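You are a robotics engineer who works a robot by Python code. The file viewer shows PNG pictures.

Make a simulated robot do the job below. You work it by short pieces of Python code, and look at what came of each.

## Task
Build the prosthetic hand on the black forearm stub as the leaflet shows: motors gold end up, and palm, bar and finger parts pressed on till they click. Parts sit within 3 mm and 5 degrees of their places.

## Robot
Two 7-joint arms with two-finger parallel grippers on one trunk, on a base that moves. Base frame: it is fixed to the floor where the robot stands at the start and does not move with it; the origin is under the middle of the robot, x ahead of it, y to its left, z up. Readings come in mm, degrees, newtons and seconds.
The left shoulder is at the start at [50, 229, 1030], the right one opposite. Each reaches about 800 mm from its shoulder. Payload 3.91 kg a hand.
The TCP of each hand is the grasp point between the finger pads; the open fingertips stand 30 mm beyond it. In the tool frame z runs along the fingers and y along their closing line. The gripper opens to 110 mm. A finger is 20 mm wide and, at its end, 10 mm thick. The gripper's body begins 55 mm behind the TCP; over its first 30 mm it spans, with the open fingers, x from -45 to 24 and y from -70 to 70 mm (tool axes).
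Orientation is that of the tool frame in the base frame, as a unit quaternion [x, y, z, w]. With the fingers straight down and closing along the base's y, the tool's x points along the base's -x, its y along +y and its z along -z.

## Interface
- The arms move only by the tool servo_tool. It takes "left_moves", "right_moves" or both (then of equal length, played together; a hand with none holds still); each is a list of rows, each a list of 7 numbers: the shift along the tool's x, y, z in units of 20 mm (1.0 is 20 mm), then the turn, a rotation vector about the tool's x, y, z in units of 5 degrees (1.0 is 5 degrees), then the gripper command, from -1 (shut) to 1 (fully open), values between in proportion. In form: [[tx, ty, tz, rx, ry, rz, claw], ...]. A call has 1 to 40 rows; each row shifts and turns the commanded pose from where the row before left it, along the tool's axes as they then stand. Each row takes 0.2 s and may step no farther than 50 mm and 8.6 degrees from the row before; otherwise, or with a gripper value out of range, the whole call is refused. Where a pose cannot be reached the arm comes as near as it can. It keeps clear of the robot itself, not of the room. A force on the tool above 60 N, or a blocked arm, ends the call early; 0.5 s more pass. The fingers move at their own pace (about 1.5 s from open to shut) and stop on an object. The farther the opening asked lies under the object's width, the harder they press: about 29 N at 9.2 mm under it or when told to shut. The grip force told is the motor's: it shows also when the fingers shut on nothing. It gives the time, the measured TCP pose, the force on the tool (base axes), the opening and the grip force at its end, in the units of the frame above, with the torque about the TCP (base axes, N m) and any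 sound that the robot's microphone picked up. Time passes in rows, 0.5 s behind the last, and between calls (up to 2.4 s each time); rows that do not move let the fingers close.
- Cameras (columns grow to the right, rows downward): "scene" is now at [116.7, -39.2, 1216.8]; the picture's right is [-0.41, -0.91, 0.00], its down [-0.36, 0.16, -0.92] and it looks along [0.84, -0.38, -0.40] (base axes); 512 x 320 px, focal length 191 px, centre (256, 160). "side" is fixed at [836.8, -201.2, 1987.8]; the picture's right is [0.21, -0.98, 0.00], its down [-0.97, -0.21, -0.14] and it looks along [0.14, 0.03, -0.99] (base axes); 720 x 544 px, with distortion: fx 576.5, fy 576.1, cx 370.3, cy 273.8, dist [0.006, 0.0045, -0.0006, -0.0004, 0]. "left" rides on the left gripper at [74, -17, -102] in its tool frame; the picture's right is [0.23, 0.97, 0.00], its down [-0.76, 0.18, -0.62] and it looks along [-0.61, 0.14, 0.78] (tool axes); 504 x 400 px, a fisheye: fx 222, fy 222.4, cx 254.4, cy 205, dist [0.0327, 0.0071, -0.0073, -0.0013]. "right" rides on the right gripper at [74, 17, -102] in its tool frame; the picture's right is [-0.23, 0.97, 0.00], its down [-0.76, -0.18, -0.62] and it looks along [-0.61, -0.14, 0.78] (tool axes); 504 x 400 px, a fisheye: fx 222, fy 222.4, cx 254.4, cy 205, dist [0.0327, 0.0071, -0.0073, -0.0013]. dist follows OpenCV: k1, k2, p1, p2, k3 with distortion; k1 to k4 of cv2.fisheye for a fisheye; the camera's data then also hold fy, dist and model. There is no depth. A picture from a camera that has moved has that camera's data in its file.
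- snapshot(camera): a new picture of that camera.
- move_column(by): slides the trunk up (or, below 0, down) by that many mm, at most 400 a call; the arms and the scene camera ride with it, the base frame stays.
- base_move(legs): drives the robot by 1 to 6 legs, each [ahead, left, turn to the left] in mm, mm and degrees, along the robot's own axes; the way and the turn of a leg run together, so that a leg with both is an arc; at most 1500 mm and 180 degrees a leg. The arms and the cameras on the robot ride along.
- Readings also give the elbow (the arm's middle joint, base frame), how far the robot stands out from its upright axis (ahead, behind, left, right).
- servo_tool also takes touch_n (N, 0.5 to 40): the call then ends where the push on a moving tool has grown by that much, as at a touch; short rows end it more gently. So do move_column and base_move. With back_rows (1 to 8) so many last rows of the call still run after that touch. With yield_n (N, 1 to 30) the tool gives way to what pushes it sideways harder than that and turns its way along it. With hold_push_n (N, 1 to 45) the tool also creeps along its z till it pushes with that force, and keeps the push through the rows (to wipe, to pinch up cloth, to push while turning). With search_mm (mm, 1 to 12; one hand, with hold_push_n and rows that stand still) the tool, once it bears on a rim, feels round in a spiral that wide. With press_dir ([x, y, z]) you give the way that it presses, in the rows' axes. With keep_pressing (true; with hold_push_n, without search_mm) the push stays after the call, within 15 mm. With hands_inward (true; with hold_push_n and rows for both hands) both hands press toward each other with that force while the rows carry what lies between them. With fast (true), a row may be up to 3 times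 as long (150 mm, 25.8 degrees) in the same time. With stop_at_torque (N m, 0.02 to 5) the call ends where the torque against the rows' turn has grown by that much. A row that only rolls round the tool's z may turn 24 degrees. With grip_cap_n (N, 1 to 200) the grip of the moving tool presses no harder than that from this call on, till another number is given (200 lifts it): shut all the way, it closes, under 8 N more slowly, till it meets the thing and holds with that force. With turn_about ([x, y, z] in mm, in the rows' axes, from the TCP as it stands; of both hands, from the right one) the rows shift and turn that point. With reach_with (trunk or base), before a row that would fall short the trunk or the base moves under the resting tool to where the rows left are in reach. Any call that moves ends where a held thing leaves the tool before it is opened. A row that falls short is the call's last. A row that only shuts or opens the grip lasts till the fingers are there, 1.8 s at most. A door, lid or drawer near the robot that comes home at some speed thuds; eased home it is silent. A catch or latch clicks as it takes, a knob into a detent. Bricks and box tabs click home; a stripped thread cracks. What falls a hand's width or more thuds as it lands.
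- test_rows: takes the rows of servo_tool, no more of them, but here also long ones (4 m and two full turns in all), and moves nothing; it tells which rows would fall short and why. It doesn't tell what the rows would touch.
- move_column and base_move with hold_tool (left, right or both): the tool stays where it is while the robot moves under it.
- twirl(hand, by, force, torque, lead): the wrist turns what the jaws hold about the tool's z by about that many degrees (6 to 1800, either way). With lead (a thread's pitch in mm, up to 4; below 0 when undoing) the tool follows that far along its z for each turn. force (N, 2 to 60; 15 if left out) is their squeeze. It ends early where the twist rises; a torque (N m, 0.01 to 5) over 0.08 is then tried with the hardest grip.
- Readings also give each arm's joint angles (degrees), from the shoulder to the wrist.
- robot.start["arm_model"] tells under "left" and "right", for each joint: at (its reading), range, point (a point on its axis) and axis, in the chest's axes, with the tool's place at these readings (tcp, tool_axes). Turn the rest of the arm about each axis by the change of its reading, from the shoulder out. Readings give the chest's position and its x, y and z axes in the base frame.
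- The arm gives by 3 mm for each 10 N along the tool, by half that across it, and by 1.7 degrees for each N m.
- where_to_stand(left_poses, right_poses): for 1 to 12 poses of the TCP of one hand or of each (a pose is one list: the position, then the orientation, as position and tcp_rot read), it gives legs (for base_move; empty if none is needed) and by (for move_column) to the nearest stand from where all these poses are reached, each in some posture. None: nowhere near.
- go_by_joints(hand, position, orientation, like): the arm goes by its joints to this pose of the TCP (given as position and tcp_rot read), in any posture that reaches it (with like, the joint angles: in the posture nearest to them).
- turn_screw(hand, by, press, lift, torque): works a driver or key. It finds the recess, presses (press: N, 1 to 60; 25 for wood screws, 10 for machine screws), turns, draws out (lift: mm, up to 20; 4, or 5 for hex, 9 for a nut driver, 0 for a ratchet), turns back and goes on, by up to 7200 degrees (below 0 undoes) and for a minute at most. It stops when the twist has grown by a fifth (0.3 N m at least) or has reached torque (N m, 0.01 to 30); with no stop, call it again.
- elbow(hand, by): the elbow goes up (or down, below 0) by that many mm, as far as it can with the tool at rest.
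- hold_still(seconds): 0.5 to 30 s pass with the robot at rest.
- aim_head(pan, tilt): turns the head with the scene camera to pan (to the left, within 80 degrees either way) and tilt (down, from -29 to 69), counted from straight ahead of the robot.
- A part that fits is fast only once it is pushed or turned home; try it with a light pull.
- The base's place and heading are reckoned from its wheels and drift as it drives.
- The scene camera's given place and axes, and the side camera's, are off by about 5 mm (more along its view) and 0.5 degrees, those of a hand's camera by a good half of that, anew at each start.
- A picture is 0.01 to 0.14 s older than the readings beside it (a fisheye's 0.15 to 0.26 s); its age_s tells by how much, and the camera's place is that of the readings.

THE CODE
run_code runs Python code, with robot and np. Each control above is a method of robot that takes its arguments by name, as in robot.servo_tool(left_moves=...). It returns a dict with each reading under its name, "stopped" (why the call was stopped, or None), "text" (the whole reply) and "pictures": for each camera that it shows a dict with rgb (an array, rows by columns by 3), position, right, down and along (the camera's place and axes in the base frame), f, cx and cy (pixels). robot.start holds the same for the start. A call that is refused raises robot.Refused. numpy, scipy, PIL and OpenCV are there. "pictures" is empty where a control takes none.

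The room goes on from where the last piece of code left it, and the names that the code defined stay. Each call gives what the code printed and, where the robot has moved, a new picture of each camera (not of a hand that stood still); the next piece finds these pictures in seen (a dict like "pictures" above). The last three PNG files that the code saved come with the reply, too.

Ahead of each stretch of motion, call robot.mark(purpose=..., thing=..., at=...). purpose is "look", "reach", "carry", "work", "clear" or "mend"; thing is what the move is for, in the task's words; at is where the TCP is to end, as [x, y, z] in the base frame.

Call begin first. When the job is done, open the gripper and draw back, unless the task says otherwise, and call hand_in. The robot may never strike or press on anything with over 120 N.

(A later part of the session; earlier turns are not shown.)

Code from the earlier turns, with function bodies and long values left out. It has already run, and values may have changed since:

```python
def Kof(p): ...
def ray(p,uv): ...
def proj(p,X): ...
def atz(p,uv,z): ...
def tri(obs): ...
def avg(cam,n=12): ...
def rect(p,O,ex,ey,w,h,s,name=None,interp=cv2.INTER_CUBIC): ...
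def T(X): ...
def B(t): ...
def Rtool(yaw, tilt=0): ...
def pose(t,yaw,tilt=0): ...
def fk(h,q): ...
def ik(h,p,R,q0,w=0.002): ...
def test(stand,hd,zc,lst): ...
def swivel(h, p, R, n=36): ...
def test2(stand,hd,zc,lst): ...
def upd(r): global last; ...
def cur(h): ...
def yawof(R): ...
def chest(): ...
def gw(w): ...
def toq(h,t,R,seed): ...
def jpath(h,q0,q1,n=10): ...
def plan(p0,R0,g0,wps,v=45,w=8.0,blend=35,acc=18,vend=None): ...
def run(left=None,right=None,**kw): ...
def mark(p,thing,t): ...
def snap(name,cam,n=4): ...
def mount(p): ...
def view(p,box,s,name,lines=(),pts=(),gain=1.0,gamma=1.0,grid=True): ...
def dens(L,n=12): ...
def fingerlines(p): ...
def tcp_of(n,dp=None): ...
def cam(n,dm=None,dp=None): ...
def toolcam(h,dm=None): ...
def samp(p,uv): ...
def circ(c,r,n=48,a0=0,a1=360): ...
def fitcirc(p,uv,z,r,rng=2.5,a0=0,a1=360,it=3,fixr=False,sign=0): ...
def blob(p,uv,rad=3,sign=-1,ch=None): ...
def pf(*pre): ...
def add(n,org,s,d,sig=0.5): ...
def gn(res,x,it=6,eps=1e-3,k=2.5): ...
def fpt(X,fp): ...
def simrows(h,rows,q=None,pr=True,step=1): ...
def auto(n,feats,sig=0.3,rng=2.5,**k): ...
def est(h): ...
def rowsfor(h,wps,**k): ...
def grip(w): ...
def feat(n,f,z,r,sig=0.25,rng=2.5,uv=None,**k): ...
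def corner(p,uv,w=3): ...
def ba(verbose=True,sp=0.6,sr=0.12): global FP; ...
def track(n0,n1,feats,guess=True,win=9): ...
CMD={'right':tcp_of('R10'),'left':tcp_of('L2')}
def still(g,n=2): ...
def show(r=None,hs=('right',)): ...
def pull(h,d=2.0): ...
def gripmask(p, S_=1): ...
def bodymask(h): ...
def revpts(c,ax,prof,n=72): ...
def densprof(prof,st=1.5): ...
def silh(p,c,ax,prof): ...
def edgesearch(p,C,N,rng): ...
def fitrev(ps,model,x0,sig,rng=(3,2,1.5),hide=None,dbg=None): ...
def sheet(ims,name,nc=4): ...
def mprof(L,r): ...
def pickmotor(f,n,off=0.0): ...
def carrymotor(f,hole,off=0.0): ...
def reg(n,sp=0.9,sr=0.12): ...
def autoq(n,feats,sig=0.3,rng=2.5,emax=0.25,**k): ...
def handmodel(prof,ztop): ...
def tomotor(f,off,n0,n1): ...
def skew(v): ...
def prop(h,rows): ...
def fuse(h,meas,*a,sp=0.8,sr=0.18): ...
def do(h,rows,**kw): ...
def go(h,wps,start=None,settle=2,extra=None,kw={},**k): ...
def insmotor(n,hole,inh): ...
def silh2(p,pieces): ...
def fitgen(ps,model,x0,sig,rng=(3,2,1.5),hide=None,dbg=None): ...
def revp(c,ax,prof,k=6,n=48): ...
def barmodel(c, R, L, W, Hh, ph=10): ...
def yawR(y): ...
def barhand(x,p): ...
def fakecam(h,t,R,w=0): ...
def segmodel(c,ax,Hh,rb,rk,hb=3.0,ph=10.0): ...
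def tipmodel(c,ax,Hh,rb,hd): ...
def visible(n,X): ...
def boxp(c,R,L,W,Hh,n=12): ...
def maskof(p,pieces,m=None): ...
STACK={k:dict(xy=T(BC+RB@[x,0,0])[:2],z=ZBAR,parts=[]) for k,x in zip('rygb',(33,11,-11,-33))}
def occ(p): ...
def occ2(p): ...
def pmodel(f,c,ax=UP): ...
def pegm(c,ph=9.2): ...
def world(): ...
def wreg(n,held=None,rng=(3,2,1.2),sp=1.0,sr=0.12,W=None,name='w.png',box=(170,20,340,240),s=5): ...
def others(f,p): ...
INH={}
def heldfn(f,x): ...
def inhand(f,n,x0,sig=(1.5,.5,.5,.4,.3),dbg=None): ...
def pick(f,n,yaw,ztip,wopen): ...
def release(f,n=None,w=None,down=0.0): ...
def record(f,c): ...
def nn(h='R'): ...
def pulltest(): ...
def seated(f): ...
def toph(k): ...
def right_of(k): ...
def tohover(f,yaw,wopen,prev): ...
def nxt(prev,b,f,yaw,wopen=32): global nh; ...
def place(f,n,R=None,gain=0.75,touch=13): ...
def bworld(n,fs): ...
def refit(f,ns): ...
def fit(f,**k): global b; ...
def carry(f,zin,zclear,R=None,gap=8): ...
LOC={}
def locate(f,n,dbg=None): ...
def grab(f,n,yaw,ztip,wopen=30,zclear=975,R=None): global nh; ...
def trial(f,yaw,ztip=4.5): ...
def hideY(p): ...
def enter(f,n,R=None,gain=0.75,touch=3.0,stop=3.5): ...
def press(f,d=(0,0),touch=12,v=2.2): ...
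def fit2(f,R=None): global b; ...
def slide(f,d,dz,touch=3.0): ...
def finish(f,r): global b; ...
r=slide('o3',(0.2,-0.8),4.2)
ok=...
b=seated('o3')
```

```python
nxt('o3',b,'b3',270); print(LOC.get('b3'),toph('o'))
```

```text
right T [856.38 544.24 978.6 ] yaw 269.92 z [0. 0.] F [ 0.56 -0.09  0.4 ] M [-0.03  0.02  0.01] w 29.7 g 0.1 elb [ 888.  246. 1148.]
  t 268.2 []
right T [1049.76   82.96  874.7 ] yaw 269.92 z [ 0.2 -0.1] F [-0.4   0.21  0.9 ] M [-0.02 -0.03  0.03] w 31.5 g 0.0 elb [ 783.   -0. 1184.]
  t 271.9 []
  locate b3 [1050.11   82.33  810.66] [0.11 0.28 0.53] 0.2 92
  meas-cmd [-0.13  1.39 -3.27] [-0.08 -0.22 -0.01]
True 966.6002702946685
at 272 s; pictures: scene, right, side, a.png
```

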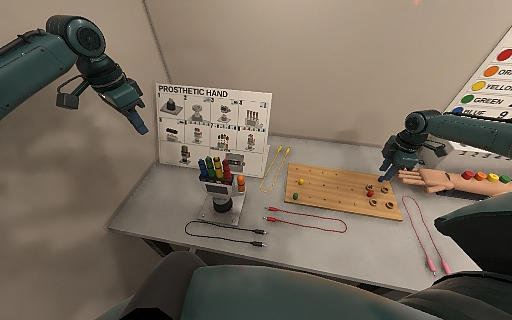

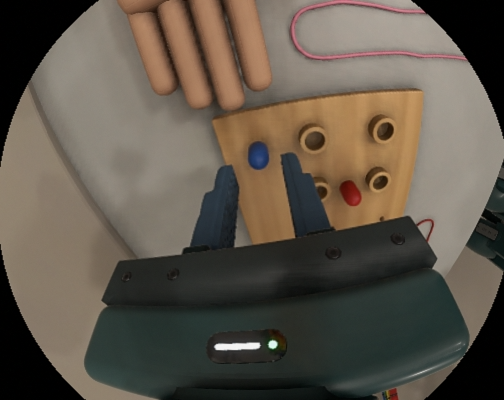

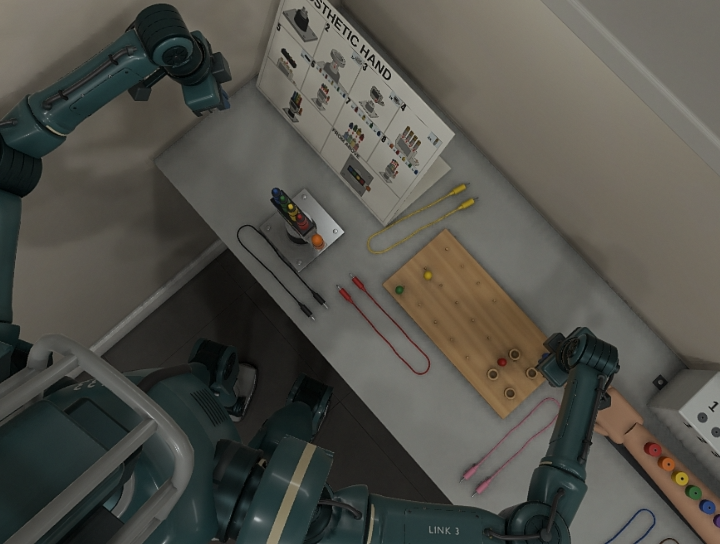

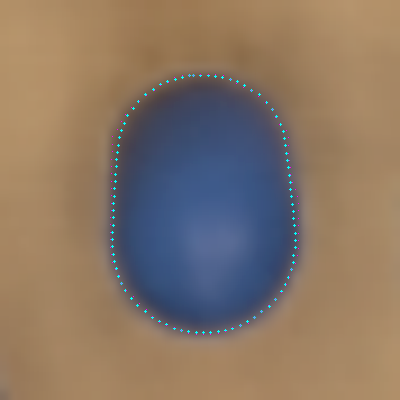

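```python
print(grab('b3',nh,270,5,wopen=30,zclear=1045))
```

```text
right T [1049.81   82.38  846.2 ] yaw 269.92 z [ 0.2 -0.1] F [-0.1 -0.2 -1.1] M [ 0.   -0.02 -0.02] w 15.2 g 28.8 elb [ 792.   10. 1172.]
  t 274.3 []
  meas-cmd [-0.53  0.89  0.15] [-0.08 -0.18 -0.01]
  inhand b3 [-0.21 -0.12 35.43  0.13  0.04] [0.29 0.18 0.45 0.37 0.29] 0.28 54
right T [ 853.66  645.25 1058.9 ] yaw 269.92 z [ 0.2 -0.1] F [ 0.32  1.1  -0.7 ] M [ 0.   -0.04  0.  ] w 15.2 g 28.6 elb [ 872.  344. 1212.]
  t 278.6 []
  inhand b3 [-0.11  0.07 35.44  0.14  0.09] [0.16 0.14 0.15 0.43 0.29] 0.1 54
  wreg R105 dp [ 1.22 -0.57 -0.22] [ 0.02  0.02 -0.01] tcp [ 855.44  644.73 1058.38] z [ 0.13 -0.07] yaw 269.97 {'r2': (233, 0.21), 'r1': (10, 0.35), 'y2': (247, 0.32), 'y1': (14, 0.5), 'g2': (218, 0.32), 'g1': (15, 0.59), 'b2': (50, 0.2), 'b1': (6, 0.94), 'bar': (175, 0.28), 'o3': (82, 0.21), 'o1': (3, 0.91), 'shelf': (32, 0.26), 'plate': (309, 0.31)}
  meas-cmd [ 0.29 -0.7   1.52] [-0.07 -0.13 -0.03]
bottom [ 855.59  644.87 1022.95] target [855.15 646.13] 1004.2365325073346
R105
at 279 s; pictures: scene, right, side, a.png, w.png
```

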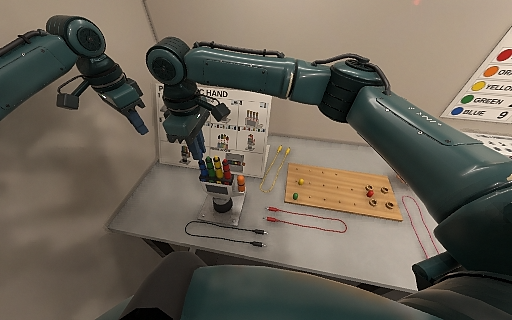

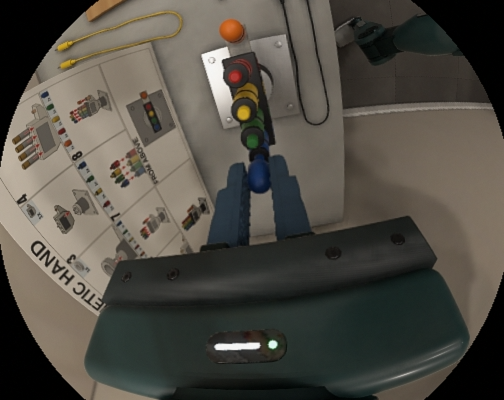

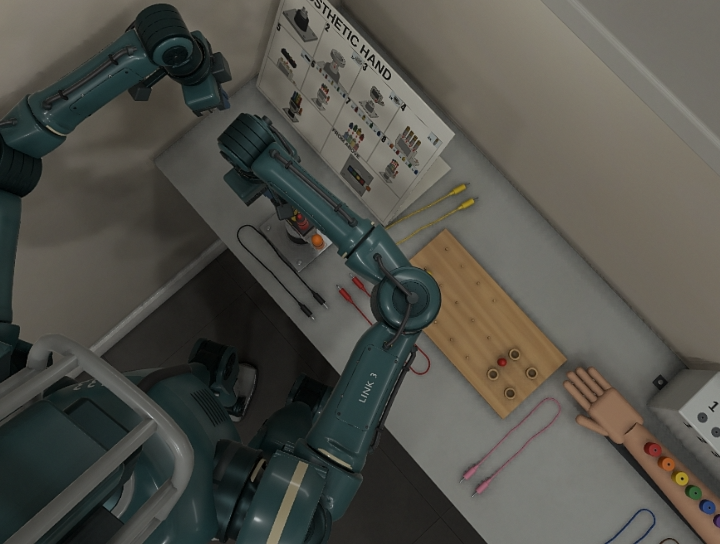

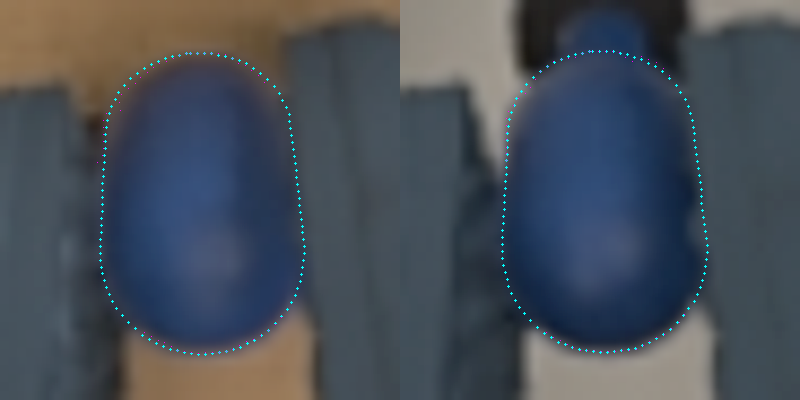

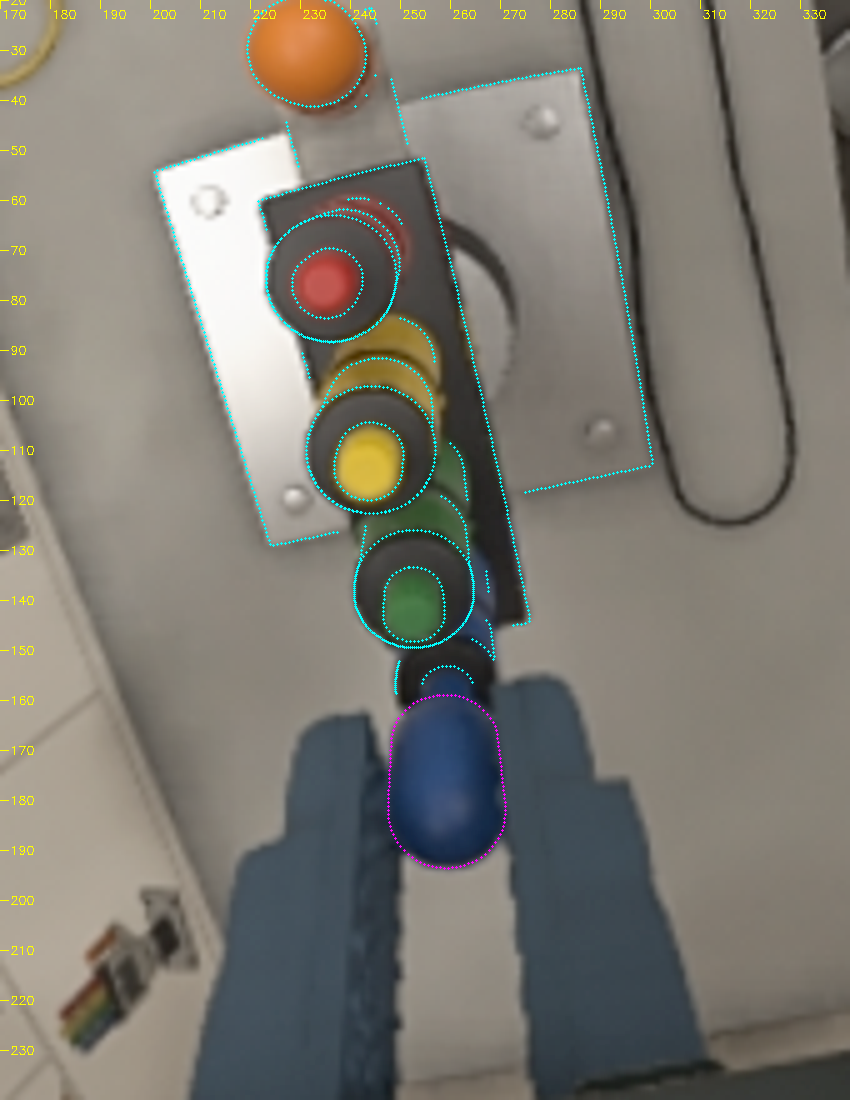

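```python
r=enter('b3',nh,touch=3.5); ok=finish('b3',r); print(ok,b)
```

```text
bottom [ 855.59  644.87 1022.95] peg [855.15 646.13] 1004.2365325073346 -> tcp [ 855.17  645.65 1039.67]
right T [ 854.56  646.9  1045.  ] yaw 269.92 z [ 0.2 -0.1] F [-0.37 -0.51 -1.9 ] M [0.   0.   0.01] w 15.2 g 28.9 elb [ 870.  347. 1204.]
  t 281.3 ["stopped in row 11 (right hand): the force on the tool changed by as much as was asked; the commanded pose now lies on the row's line, as far along as the tool got"]
  inhand b3 [-0.09  0.01 35.44  0.09  0.1 ] [0.26 0.15 0.42 0.45 0.29] 0.11 54
  wreg R106 dp [ 0.54 -0.13  0.08] [0.02 0.02 0.  ] tcp [ 855.35  645.88 1045.6 ] z [ 0.12 -0.04] yaw 269.99 {'r2': (255, 0.3), 'r1': (9, 0.3), 'y2': (270, 0.31), 'y1': (18, 0.5), 'g2': (238, 0.3), 'g1': (16, 0.49), 'b2': (7, 0.3), 'b1': (11, 0.79), 'bar': (186, 0.29), 'o3': (85, 0.29), 'o1': (10, 0.84), 'shelf': (35, 0.21), 'plate': (315, 0.31)}
bottom [ 855.42  645.94 1010.15] peg [855.15 646.13] 1004.2365325073346
NOT ON
False [ 855.42  645.94 1010.15]
at 281 s; pictures: scene, right, side, w.png
```

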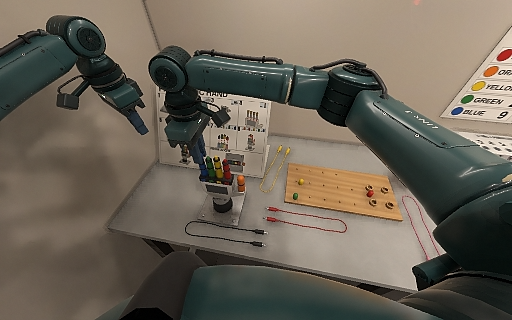

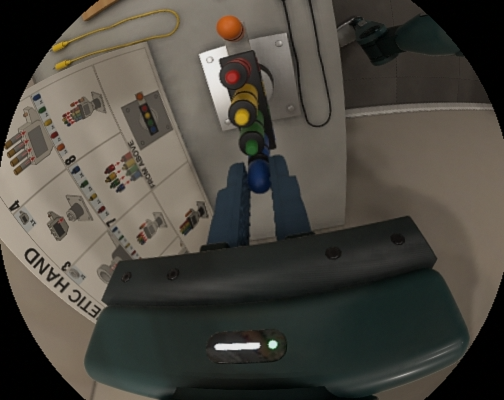

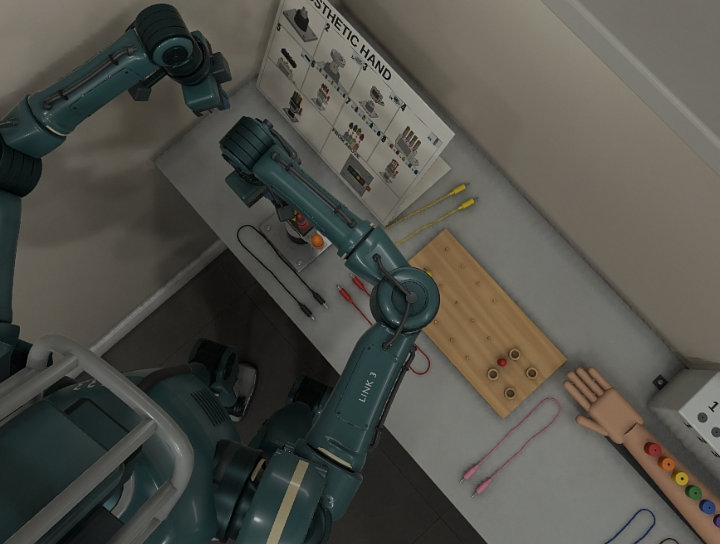

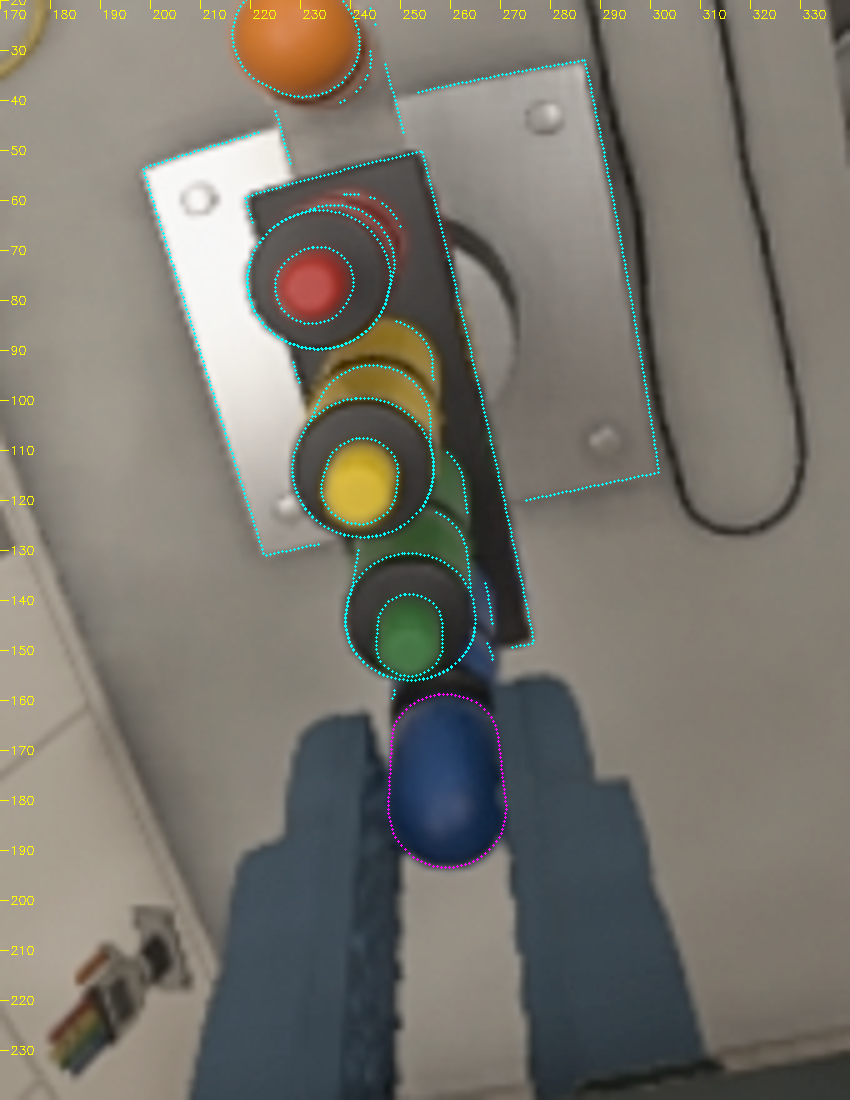

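```python
ok=press('b3',(-0.15,0)); print('snap',ok)
if ok: ok=pulltest(); print('holds',ok)
b=seated('b3')
```

```text
right T [ 855.04  645.39 1040.7 ] yaw 269.92 z [ 0.15 -0.21] F [-2.18 -1.59  0.9 ] M [-0.03  0.08  0.03] w 15.2 g 28.7 elb [ 872.  346. 1200.]
  t 283.4 ['heard: snap', "stopped in row 8 (right hand): the force on the tool changed by as much as was asked; the commanded pose now lies on the row's line, as far along as the tool got"]
  sank 4.3
snap True
right T [ 854.88  645.27 1040.7 ] yaw 269.92 z [ 0.2 -0.1] F [ 0.46  0.21 -0.3 ] M [-0.01  0.03  0.01] w 15.2 g 29.4 elb [ 872.  346. 1200.]
  t 285.6 ["stopped in row 8 (right hand): the force on the tool changed by as much as was asked; the commanded pose now lies on the row's line, as far along as the tool got"]
  pull: moved 0.0
holds True
  inhand b3 [ 0.06  0.04 35.41 -0.02  0.1 ] [0.27 0.15 0.42 0.45 0.29] 0.12 53
  wreg R107 dp [ 0.74  0.69 -0.68] [0.04 0.01 0.01] tcp [ 855.33  645.9  1038.95] z [ 0.15 -0.08] yaw 269.97 {'r2': (271, 0.26), 'r1': (14, 0.34), 'y2': (282, 0.28), 'y1': (18, 0.7), 'g2': (193, 0.26), 'g1': (18, 0.46), 'b1': (12, 0.66), 'bar': (184, 0.26), 'o3': (90, 0.31), 'o1': (16, 0.83), 'shelf': (42, 0.26), 'plate': (316, 0.32)}
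bottom [ 855.39  645.79 1003.55] peg [855.15 646.13] 1004.2365325073346
at 286 s; pictures: scene, right, side, w.png
```

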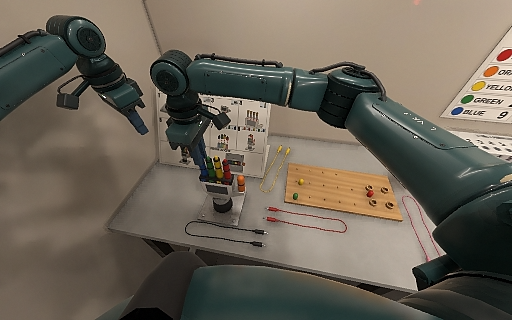

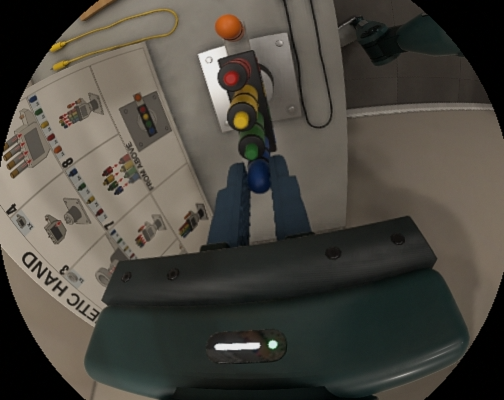

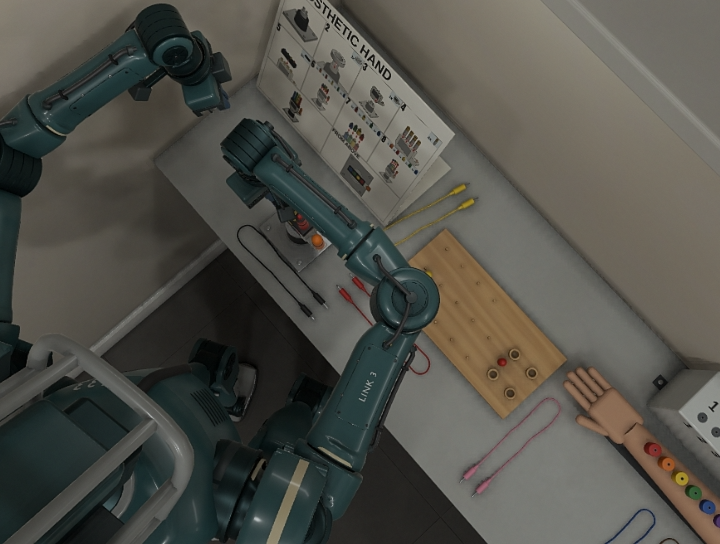

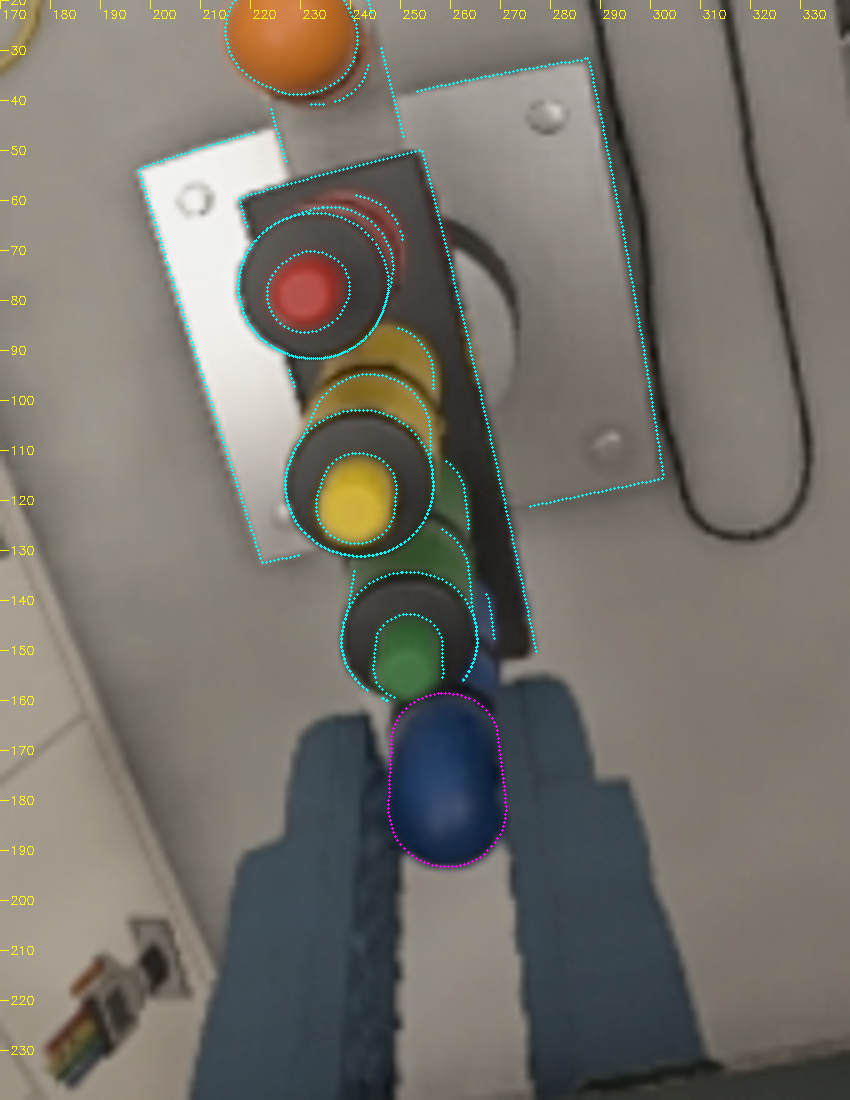

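```python
nxt('b3',b,'g3',175); print(LOC.get('g3'))
```

```text
right T [ 854.93  645.19 1040.8 ] yaw 269.92 z [ 0.2 -0.1] F [-0.82  0.27 -0.3 ] M [ 0.01  0.02 -0.01] w 26.2 g 0.0 elb [ 872.  346. 1200.]
  t 286.1 []
right T [919.88 381.09 877.5 ] yaw 175.06 z [-0.05 -0.25] F [-0.49  0.51 -0.8 ] M [0.01 0.01 0.01] w 31.1 g 0.0 elb [ 848.   98. 1138.]
  t 290.4 []
  locate g3 [919.46 380.8  810.42] [0.28 0.12 0.54] 0.11 90
  meas-cmd [ 0.37 -0.42  0.07] [-0.2  -0.    0.02]
True
at 290 s; pictures: scene, right, side, a.png
```

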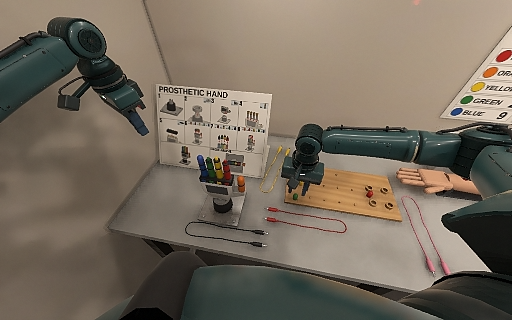

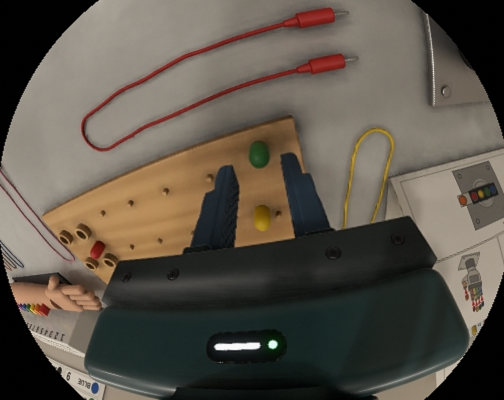

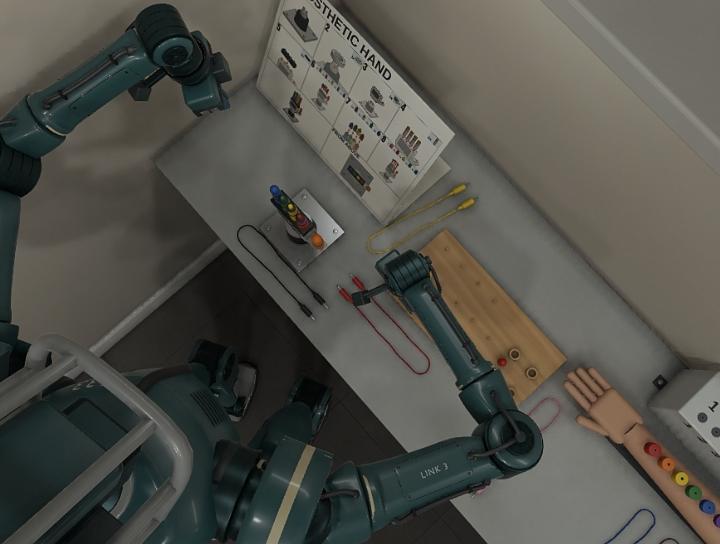

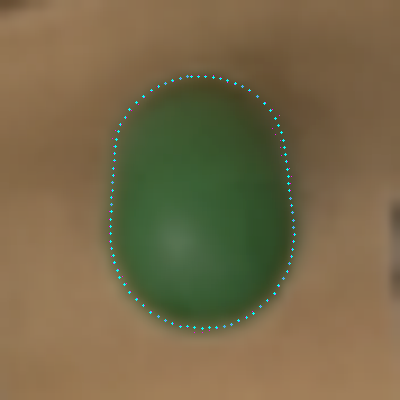

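```python
print(grab('g3',nh,175,5,wopen=30,zclear=1045))
```

```text
right T [921.14 380.89 845.2 ] yaw 175.06 z [0.47 0.01] F [ 0.04 -0.22 -0.2 ] M [-0.01 -0.02  0.  ] w 14.9 g 28.6 elb [ 845.  105. 1126.]
  t 292.8 []
  meas-cmd [ 0.75 -0.87 -0.11] [-0.01 -0.47  0.06]
  inhand g3 [ 0.21 -0.2  35.08  0.11  0.02] [0.3  0.21 0.45 0.38 0.29] 0.2 46
right T [ 855.93  624.28 1068.6 ] yaw 269.77 z [0.26 0.25] F [-0.24 -0.18 -0.3 ] M [-0.01  0.02 -0.03] w 14.9 g 28.7 elb [ 881.  327. 1212.]
  t 297.3 []
  inhand g3 [ 0.27 -0.16 35.08  0.06  0.01] [0.16 0.18 0.15 0.45 0.29] 0.21 44
  wreg R112 dp [0.65 0.15 0.29] [-0.07  0.01  0.02] tcp [ 856.28  624.28 1069.07] z [0.27 0.15] yaw 269.79 {'r2': (220, 0.21), 'r1': (27, 0.2), 'y2': (219, 0.29), 'y1': (12, 0.9), 'g2': (73, 0.11), 'g1': (12, 0.6), 'bar': (160, 0.2), 'o3': (73, 0.4), 'shelf': (27, 0.39), 'plate': (290, 0.38)}
  meas-cmd [ 0.98  0.59 -0.89] [ 0.16 -0.27 -0.21]
bottom [ 856.63  624.14 1033.99] target [855.3  624.39] 1017.6721182221485
R112
at 297 s; pictures: scene, right, side, a.png, w.png
```

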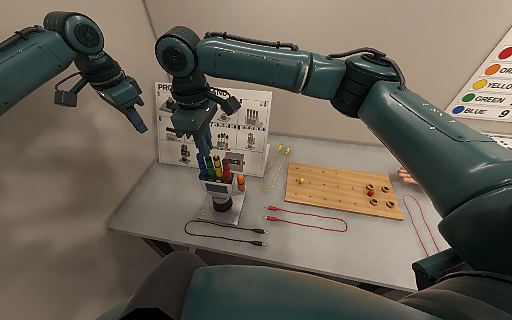

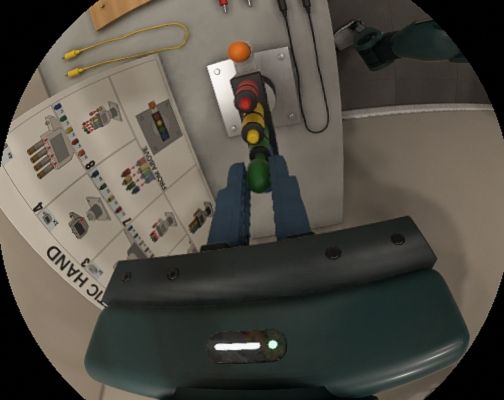

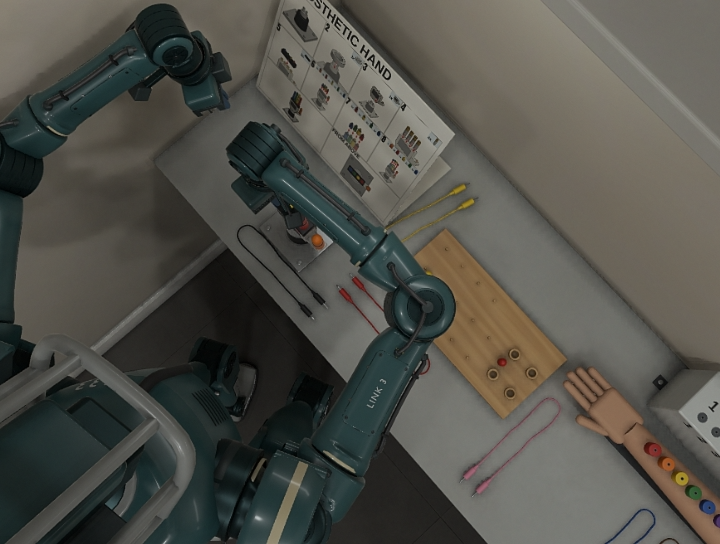

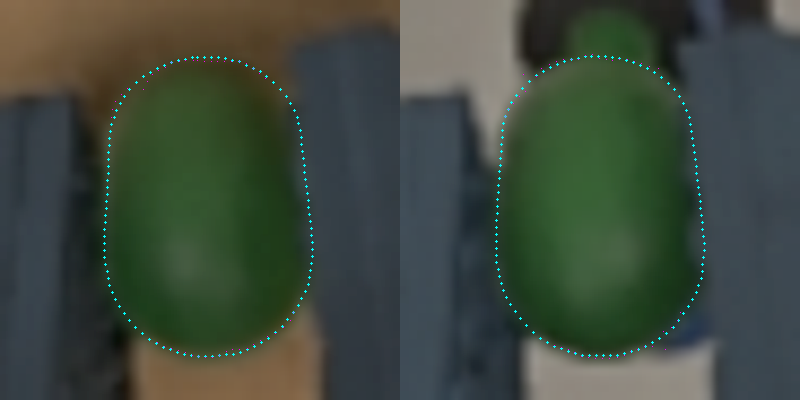

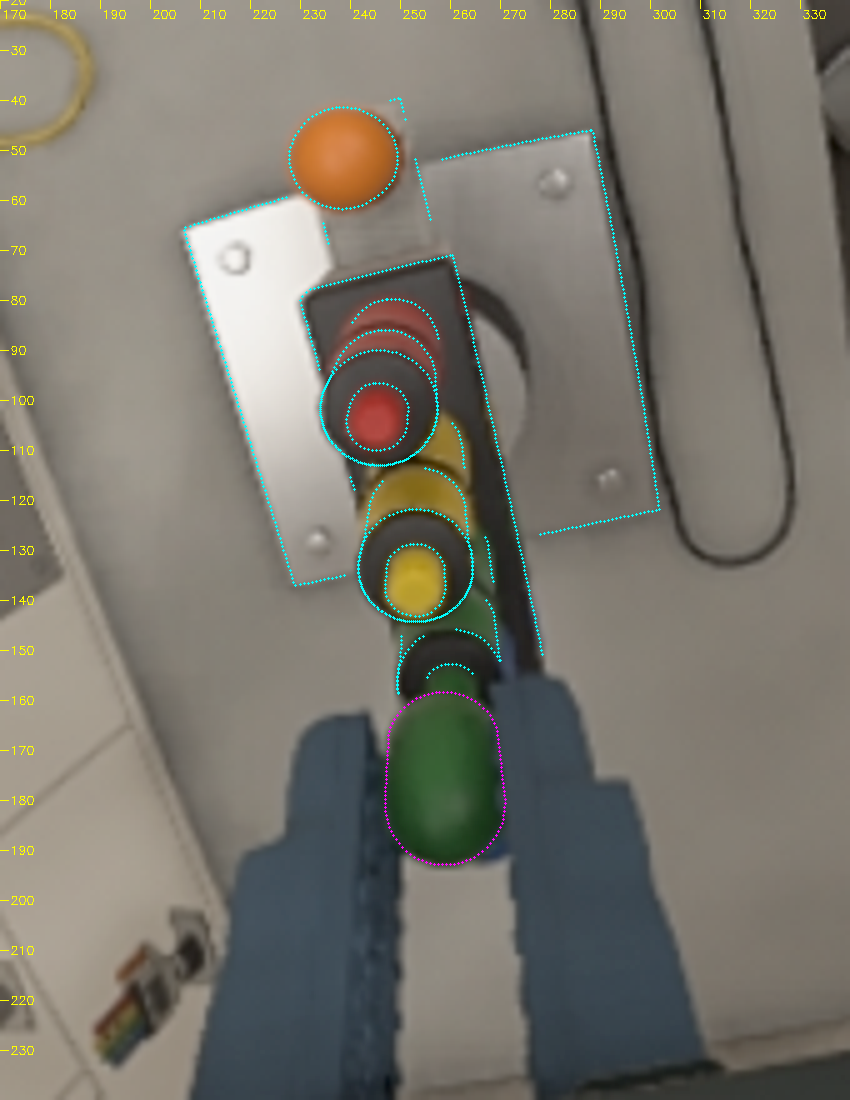

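```python
def finish(f,r):
    global b
    b=seated(f); s=STACK[f[0]]; F=T(np.array(r['right_contact_force'],float)); e=s['xy']-b[:2]
    if 'pop' in r['text'] or b[2]-s['z']>6.3 or np.hypot(*F[:2])>3 or np.hypot(*e)>1.1: print('NOT ON'); return False
    d=0.5*e+0.12*F[:2]; d=d*(np.abs(d)>0.15); print('  correct',d)
    ok=press(f,d); print('snap',ok)
    if ok: ok=pulltest(); print('holds',ok)
    b=seated(f); return ok
INH['g3'][1]=0
r=enter('g3',nh,gain=0.85,touch=3.5); ok=finish('g3',r); print(ok,b)
```

```text
bottom [ 856.44  624.14 1033.99] peg [855.3  624.39] 1017.6721182221485 -> tcp [ 855.44  624.57 1052.75]
right T [ 853.95  624.45 1058.7 ] yaw 269.77 z [0.26 0.25] F [-0.37  0.85  0.8 ] M [ 0.02 -0.07 -0.02] w 14.9 g 28.7 elb [ 881.  327. 1209.]
  t 300.0 ["stopped in row 10 (right hand): the force on the tool changed by as much as was asked; the commanded pose now lies on the row's line, as far along as the tool got"]
  inhand g3 [ 0.53 -0.15 35.18  0.16  0.  ] [0.27 0.21 0.43 0.46 0.3 ] 0.3 44
  wreg R113 dp [ 1.23  0.51 -0.02] [-0.03  0.03 -0.02] tcp [ 855.32  624.87 1057.99] z [0.27 0.18] yaw 269.78 {'r2': (236, 0.3), 'r1': (31, 0.19), 'y2': (237, 0.28), 'y1': (17, 0.79), 'g2': (34, 0.19), 'g1': (16, 0.54), 'b3': (18, 0.09), 'bar': (159, 0.21), 'o3': (75, 0.31), 'shelf': (27, 0.19), 'plate': (297, 0.31)}
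bottom [ 855.63  624.45 1022.81] peg [855.3  624.39] 1017.6721182221485
  correct [-0.21  0.  ]
right T [ 854.76  625.03 1051.8 ] yaw 269.77 z [0.42 0.56] F [-1.42  0.08  1.6 ] M [-0.02  0.08  0.  ] w 14.9 g 28.9 elb [ 879.  324. 1203.]
  t 302.2 ['heard: snap', "stopped in row 8 (right hand): the force on the tool changed by as much as was asked; the commanded pose now lies on the row's line, as far along as the tool got"]
  sank 6.9
snap True
right T [ 854.6   624.92 1051.8 ] yaw 269.77 z [0.57 0.61] F [-0.05 -0.78 -1.  ] M [ 0.02  0.01 -0.02] w 14.9 g 29.2 elb [ 879.  324. 1203.]
  t 304.4 ["stopped in row 8 (right hand): the force on the tool changed by as much as was asked; the commanded pose now lies on the row's line, as far along as the tool got"]
  pull: moved 0.0
holds True
  inhand g3 [ 0.64  0.04 35.01 -0.12  0.03] [0.26 0.21 0.44 0.47 0.3 ] 0.34 46
  wreg R114 dp [ 0.42 -0.41 -0.13] [-0.03  0.03 -0.03] tcp [ 855.33  624.91 1051.07] z [0.49 0.48] yaw 269.74 {'r2': (245, 0.32), 'r1': (33, 0.29), 'y2': (247, 0.22), 'y1': (17, 0.8), 'g2': (14, 0.24), 'g1': (16, 0.44), 'b3': (25, 0.22), 'bar': (159, 0.3), 'o3': (81, 0.29), 'shelf': (31, 0.3), 'plate': (297, 0.39)}
bottom [ 855.59  624.56 1016.06] peg [855.3  624.39] 1017.6721182221485
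True [ 855.59  624.56 1016.06]
at 304 s; pictures: scene, right, side, w.png
```

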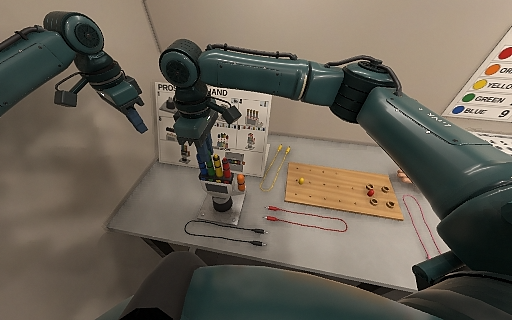

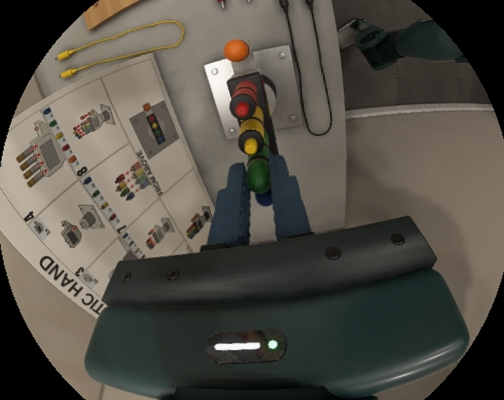

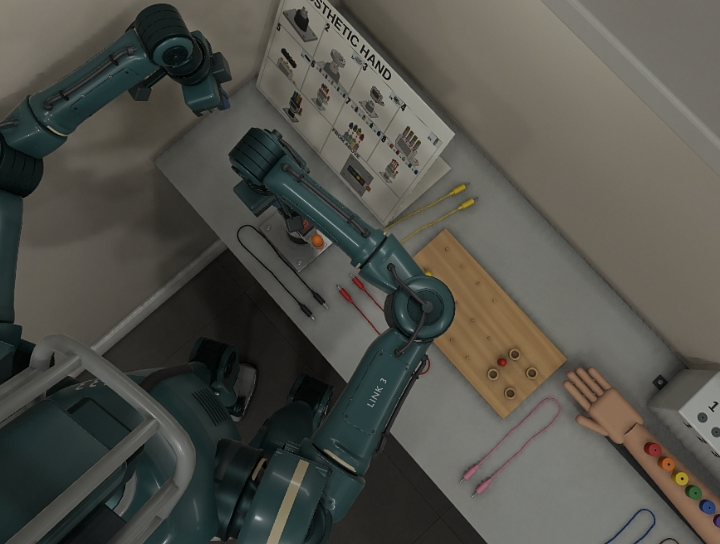

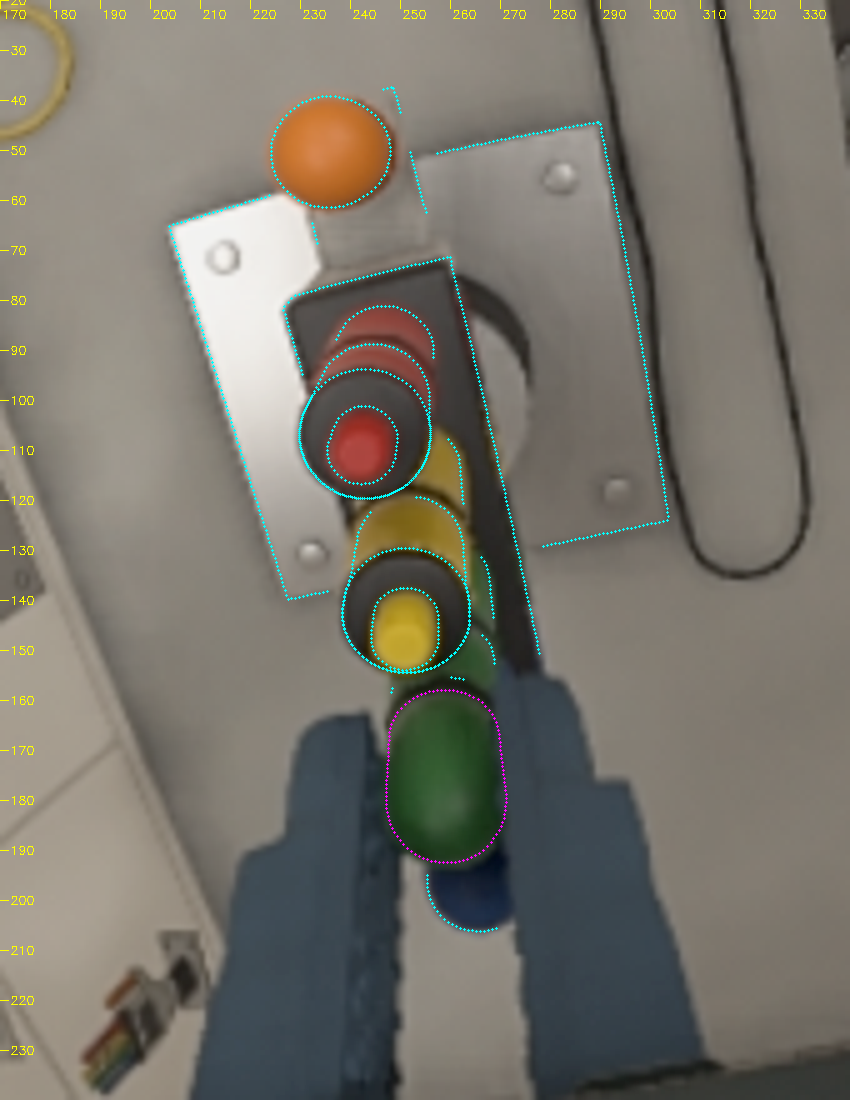

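```python
nxt('g3',b,'y3',252); print(LOC.get('y3'))
if LOC.get('y3'): print(grab('y3',nh,252,5,wopen=30,zclear=1045))
```

```text
right T [ 854.65  624.84 1052.  ] yaw 269.77 z [0.57 0.61] F [-0.04 -0.28  0.4 ] M [ 0.06 -0.    0.02] w 26.2 g 0.1 elb [ 879.  324. 1203.]
  t 304.9 []
right T [984.66 365.63 877.1 ] yaw 251.77 z [0.23 0.12] F [-0.54  0.23 -0.5 ] M [-0.02  0.03 -0.06] w 32.1 g 0.0 elb [ 855.  105. 1142.]
  t 308.0 []
  locate y3 [985.12 365.31 810.35] [0.18 0.29 0.55] 0.24 92
  meas-cmd [-0.28  0.65 -1.83] [ 0.12 -0.23 -0.2 ]
True
right T [982.93 363.25 845.  ] yaw 251.77 z [0.23 0.12] F [ 0.9  -0.21  0.3 ] M [ 0.01 -0.01  0.05] w 15.2 g 29.3 elb [ 855.  107. 1130.]
  t 310.4 []
  meas-cmd [-0.6  -0.09 -0.41] [ 0.12 -0.24 -0.21]
  inhand y3 [-0.34 -0.07 34.71 -0.15  0.05] [0.28 0.19 0.45 0.37 0.29] 0.21 52
right T [ 856.05  602.85 1078.4 ] yaw 269.77 z [0.47 0.41] F [-0.02  1.22  1.2 ] M [ 0.01 -0.    0.  ] w 15.2 g 28.7 elb [ 882.  304. 1214.]
  t 313.5 []
  inhand y3 [-0.26  0.17 34.72 -0.16  0.13] [0.17 0.15 0.15 0.44 0.29] 0.22 51
  wreg R119 dp [ 0.03  0.04 -0.25] [-0.05  0.02 -0.01] tcp [ 856.25  602.63 1077.95] z [0.37 0.34] yaw 269.78 {'r2': (209, 0.22), 'r1': (32, 0.15), 'y2': (109, 0.29), 'y1': (13, 0.71), 'g1': (6, 0.66), 'b3': (14, 0.1), 'bar': (134, 0.21), 'o3': (71, 0.3), 'shelf': (23, 0.49), 'plate': (270, 0.3)}
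  meas-cmd [0.73 1.14 1.78] [ 0.34 -0.37 -0.22]
bottom [ 856.48  603.15 1043.24] target [855.51 602.19] 1024.2581841492704
R119
at 314 s; pictures: scene, right, side, a.png, w.png
```

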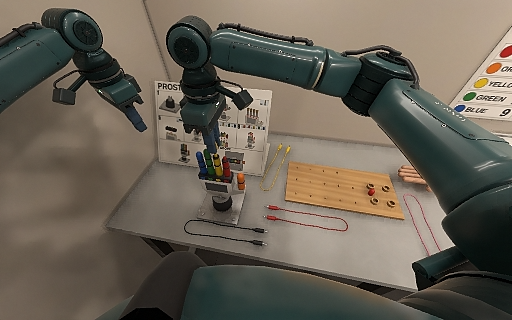

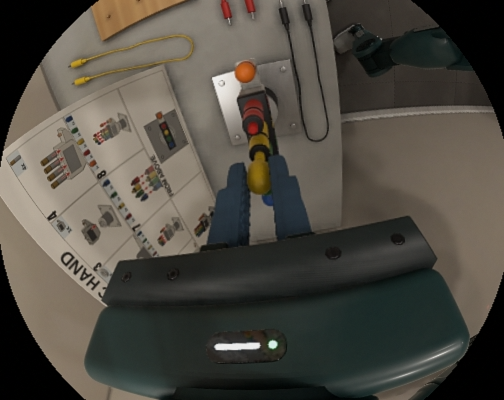

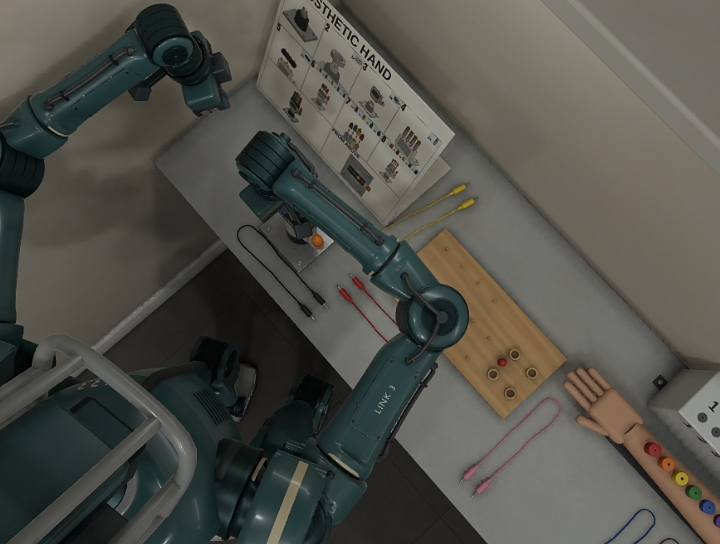

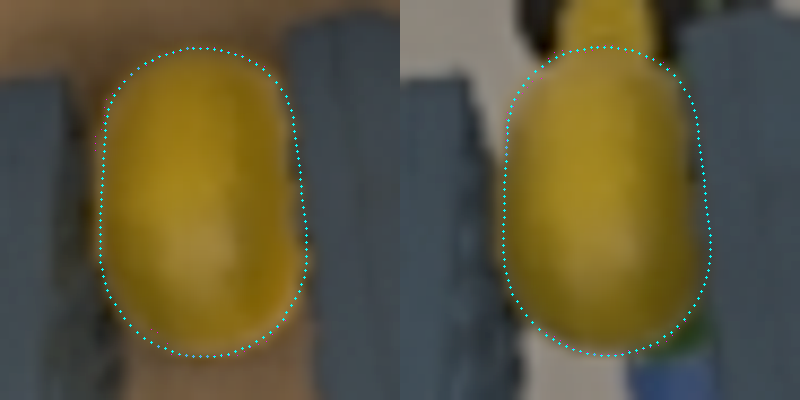

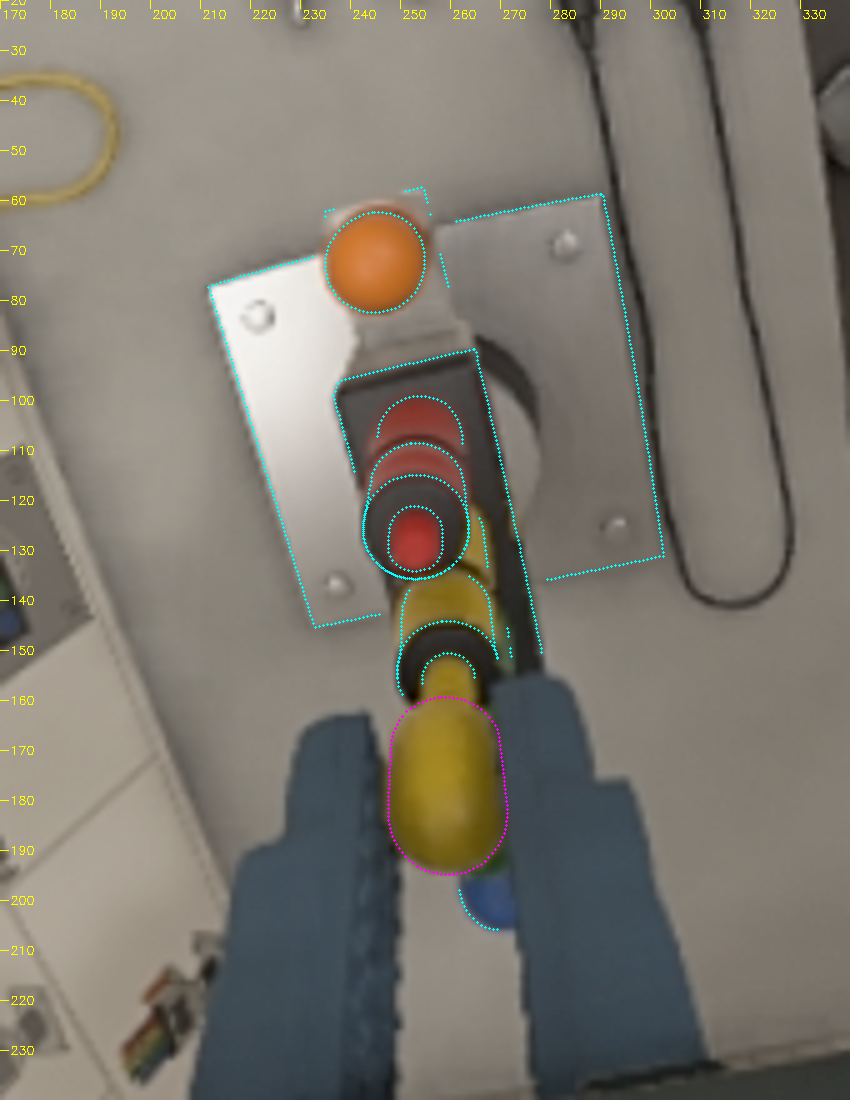

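```python
INH['y3'][1]=0
r=enter('y3',nh,gain=0.9,touch=3.5); ok=finish('y3',r); print(ok,b)
```

```text
bottom [ 856.47  603.15 1043.24] peg [855.51 602.19] 1024.2581841492704 -> tcp [ 855.59  601.95 1058.97]
right T [ 855.62  602.42 1063.5 ] yaw 269.92 z [0.31 0.36] F [ 0.43  0.93 -0.4 ] M [ 0.01 -0.03  0.01] w 15.2 g 29.1 elb [ 886.  309. 1200.]
  t 316.4 ["stopped in row 11 (right hand): the force on the tool changed by as much as was asked; the commanded pose now lies on the row's line, as far along as the tool got"]
  inhand y3 [-0.06  0.11 34.58 -0.44  0.13] [0.26 0.15 0.42 0.46 0.29] 0.3 53
  wreg R120 dp [ 0.36 -0.1   0.58] [-0.04  0.03 -0.03] tcp [ 855.61  602.04 1063.97] z [0.27 0.29] yaw 269.88 {'r2': (226, 0.2), 'r1': (40, 0.19), 'y2': (52, 0.39), 'y1': (16, 0.81), 'g3': (24, 0.29), 'b3': (14, 0.18), 'bar': (134, 0.21), 'o3': (75, 0.39), 'shelf': (29, 0.58), 'plate': (271, 0.3)}
bottom [ 855.67  602.27 1029.39] peg [855.51 602.19] 1024.2581841492704
  correct [-0.  0.]
right T [ 854.43  601.68 1058.8 ] yaw 269.87 z [0.77 0.51] F [ 0.08 -1.3  -0.2 ] M [-0.04  0.03  0.02] w 15.2 g 29.3 elb [ 889.  304. 1200.]
  t 318.6 ['heard: snap', "stopped in row 8 (right hand): the force on the tool changed by as much as was asked; the commanded pose now lies on the row's line, as far along as the tool got"]
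  sank 4.7
snap True
right T [ 854.53  601.37 1058.8 ] yaw 269.87 z [0.67 0.56] F [-0.79  0.41 -0.7 ] M [-0.02  0.03 -0.01] w 15.2 g 28.6 elb [ 884.  305. 1199.]
  t 319.9 ["stopped in row 4 (right hand): the force on the tool changed by as much as was asked; the commanded pose now lies on the row's line, as far along as the tool got"]
  pull: moved 0.0
holds True
  inhand y3 [ 0.02  0.14 34.62 -0.43  0.12] [0.26 0.16 0.43 0.46 0.29] 0.37 52
  wreg R121 dp [ 0.29 -0.2  -0.07] [-0.06  0.06 -0.03] tcp [ 855.42  601.83 1057.95] z [0.55 0.54] yaw 269.80 {'r2': (235, 0.2), 'r1': (41, 0.2), 'y2': (28, 0.4), 'y1': (19, 0.81), 'g3': (31, 0.3), 'b3': (14, 0.11), 'bar': (134, 0.29), 'o3': (77, 0.21), 'o1': (5, 0.89), 'shelf': (27, 0.32), 'plate': (286, 0.38)}
bottom [ 855.61  602.14 1023.33] peg [855.51 602.19] 1024.2581841492704
True [ 855.61  602.14 1023.33]
at 320 s; pictures: scene, right, side, w.png
```

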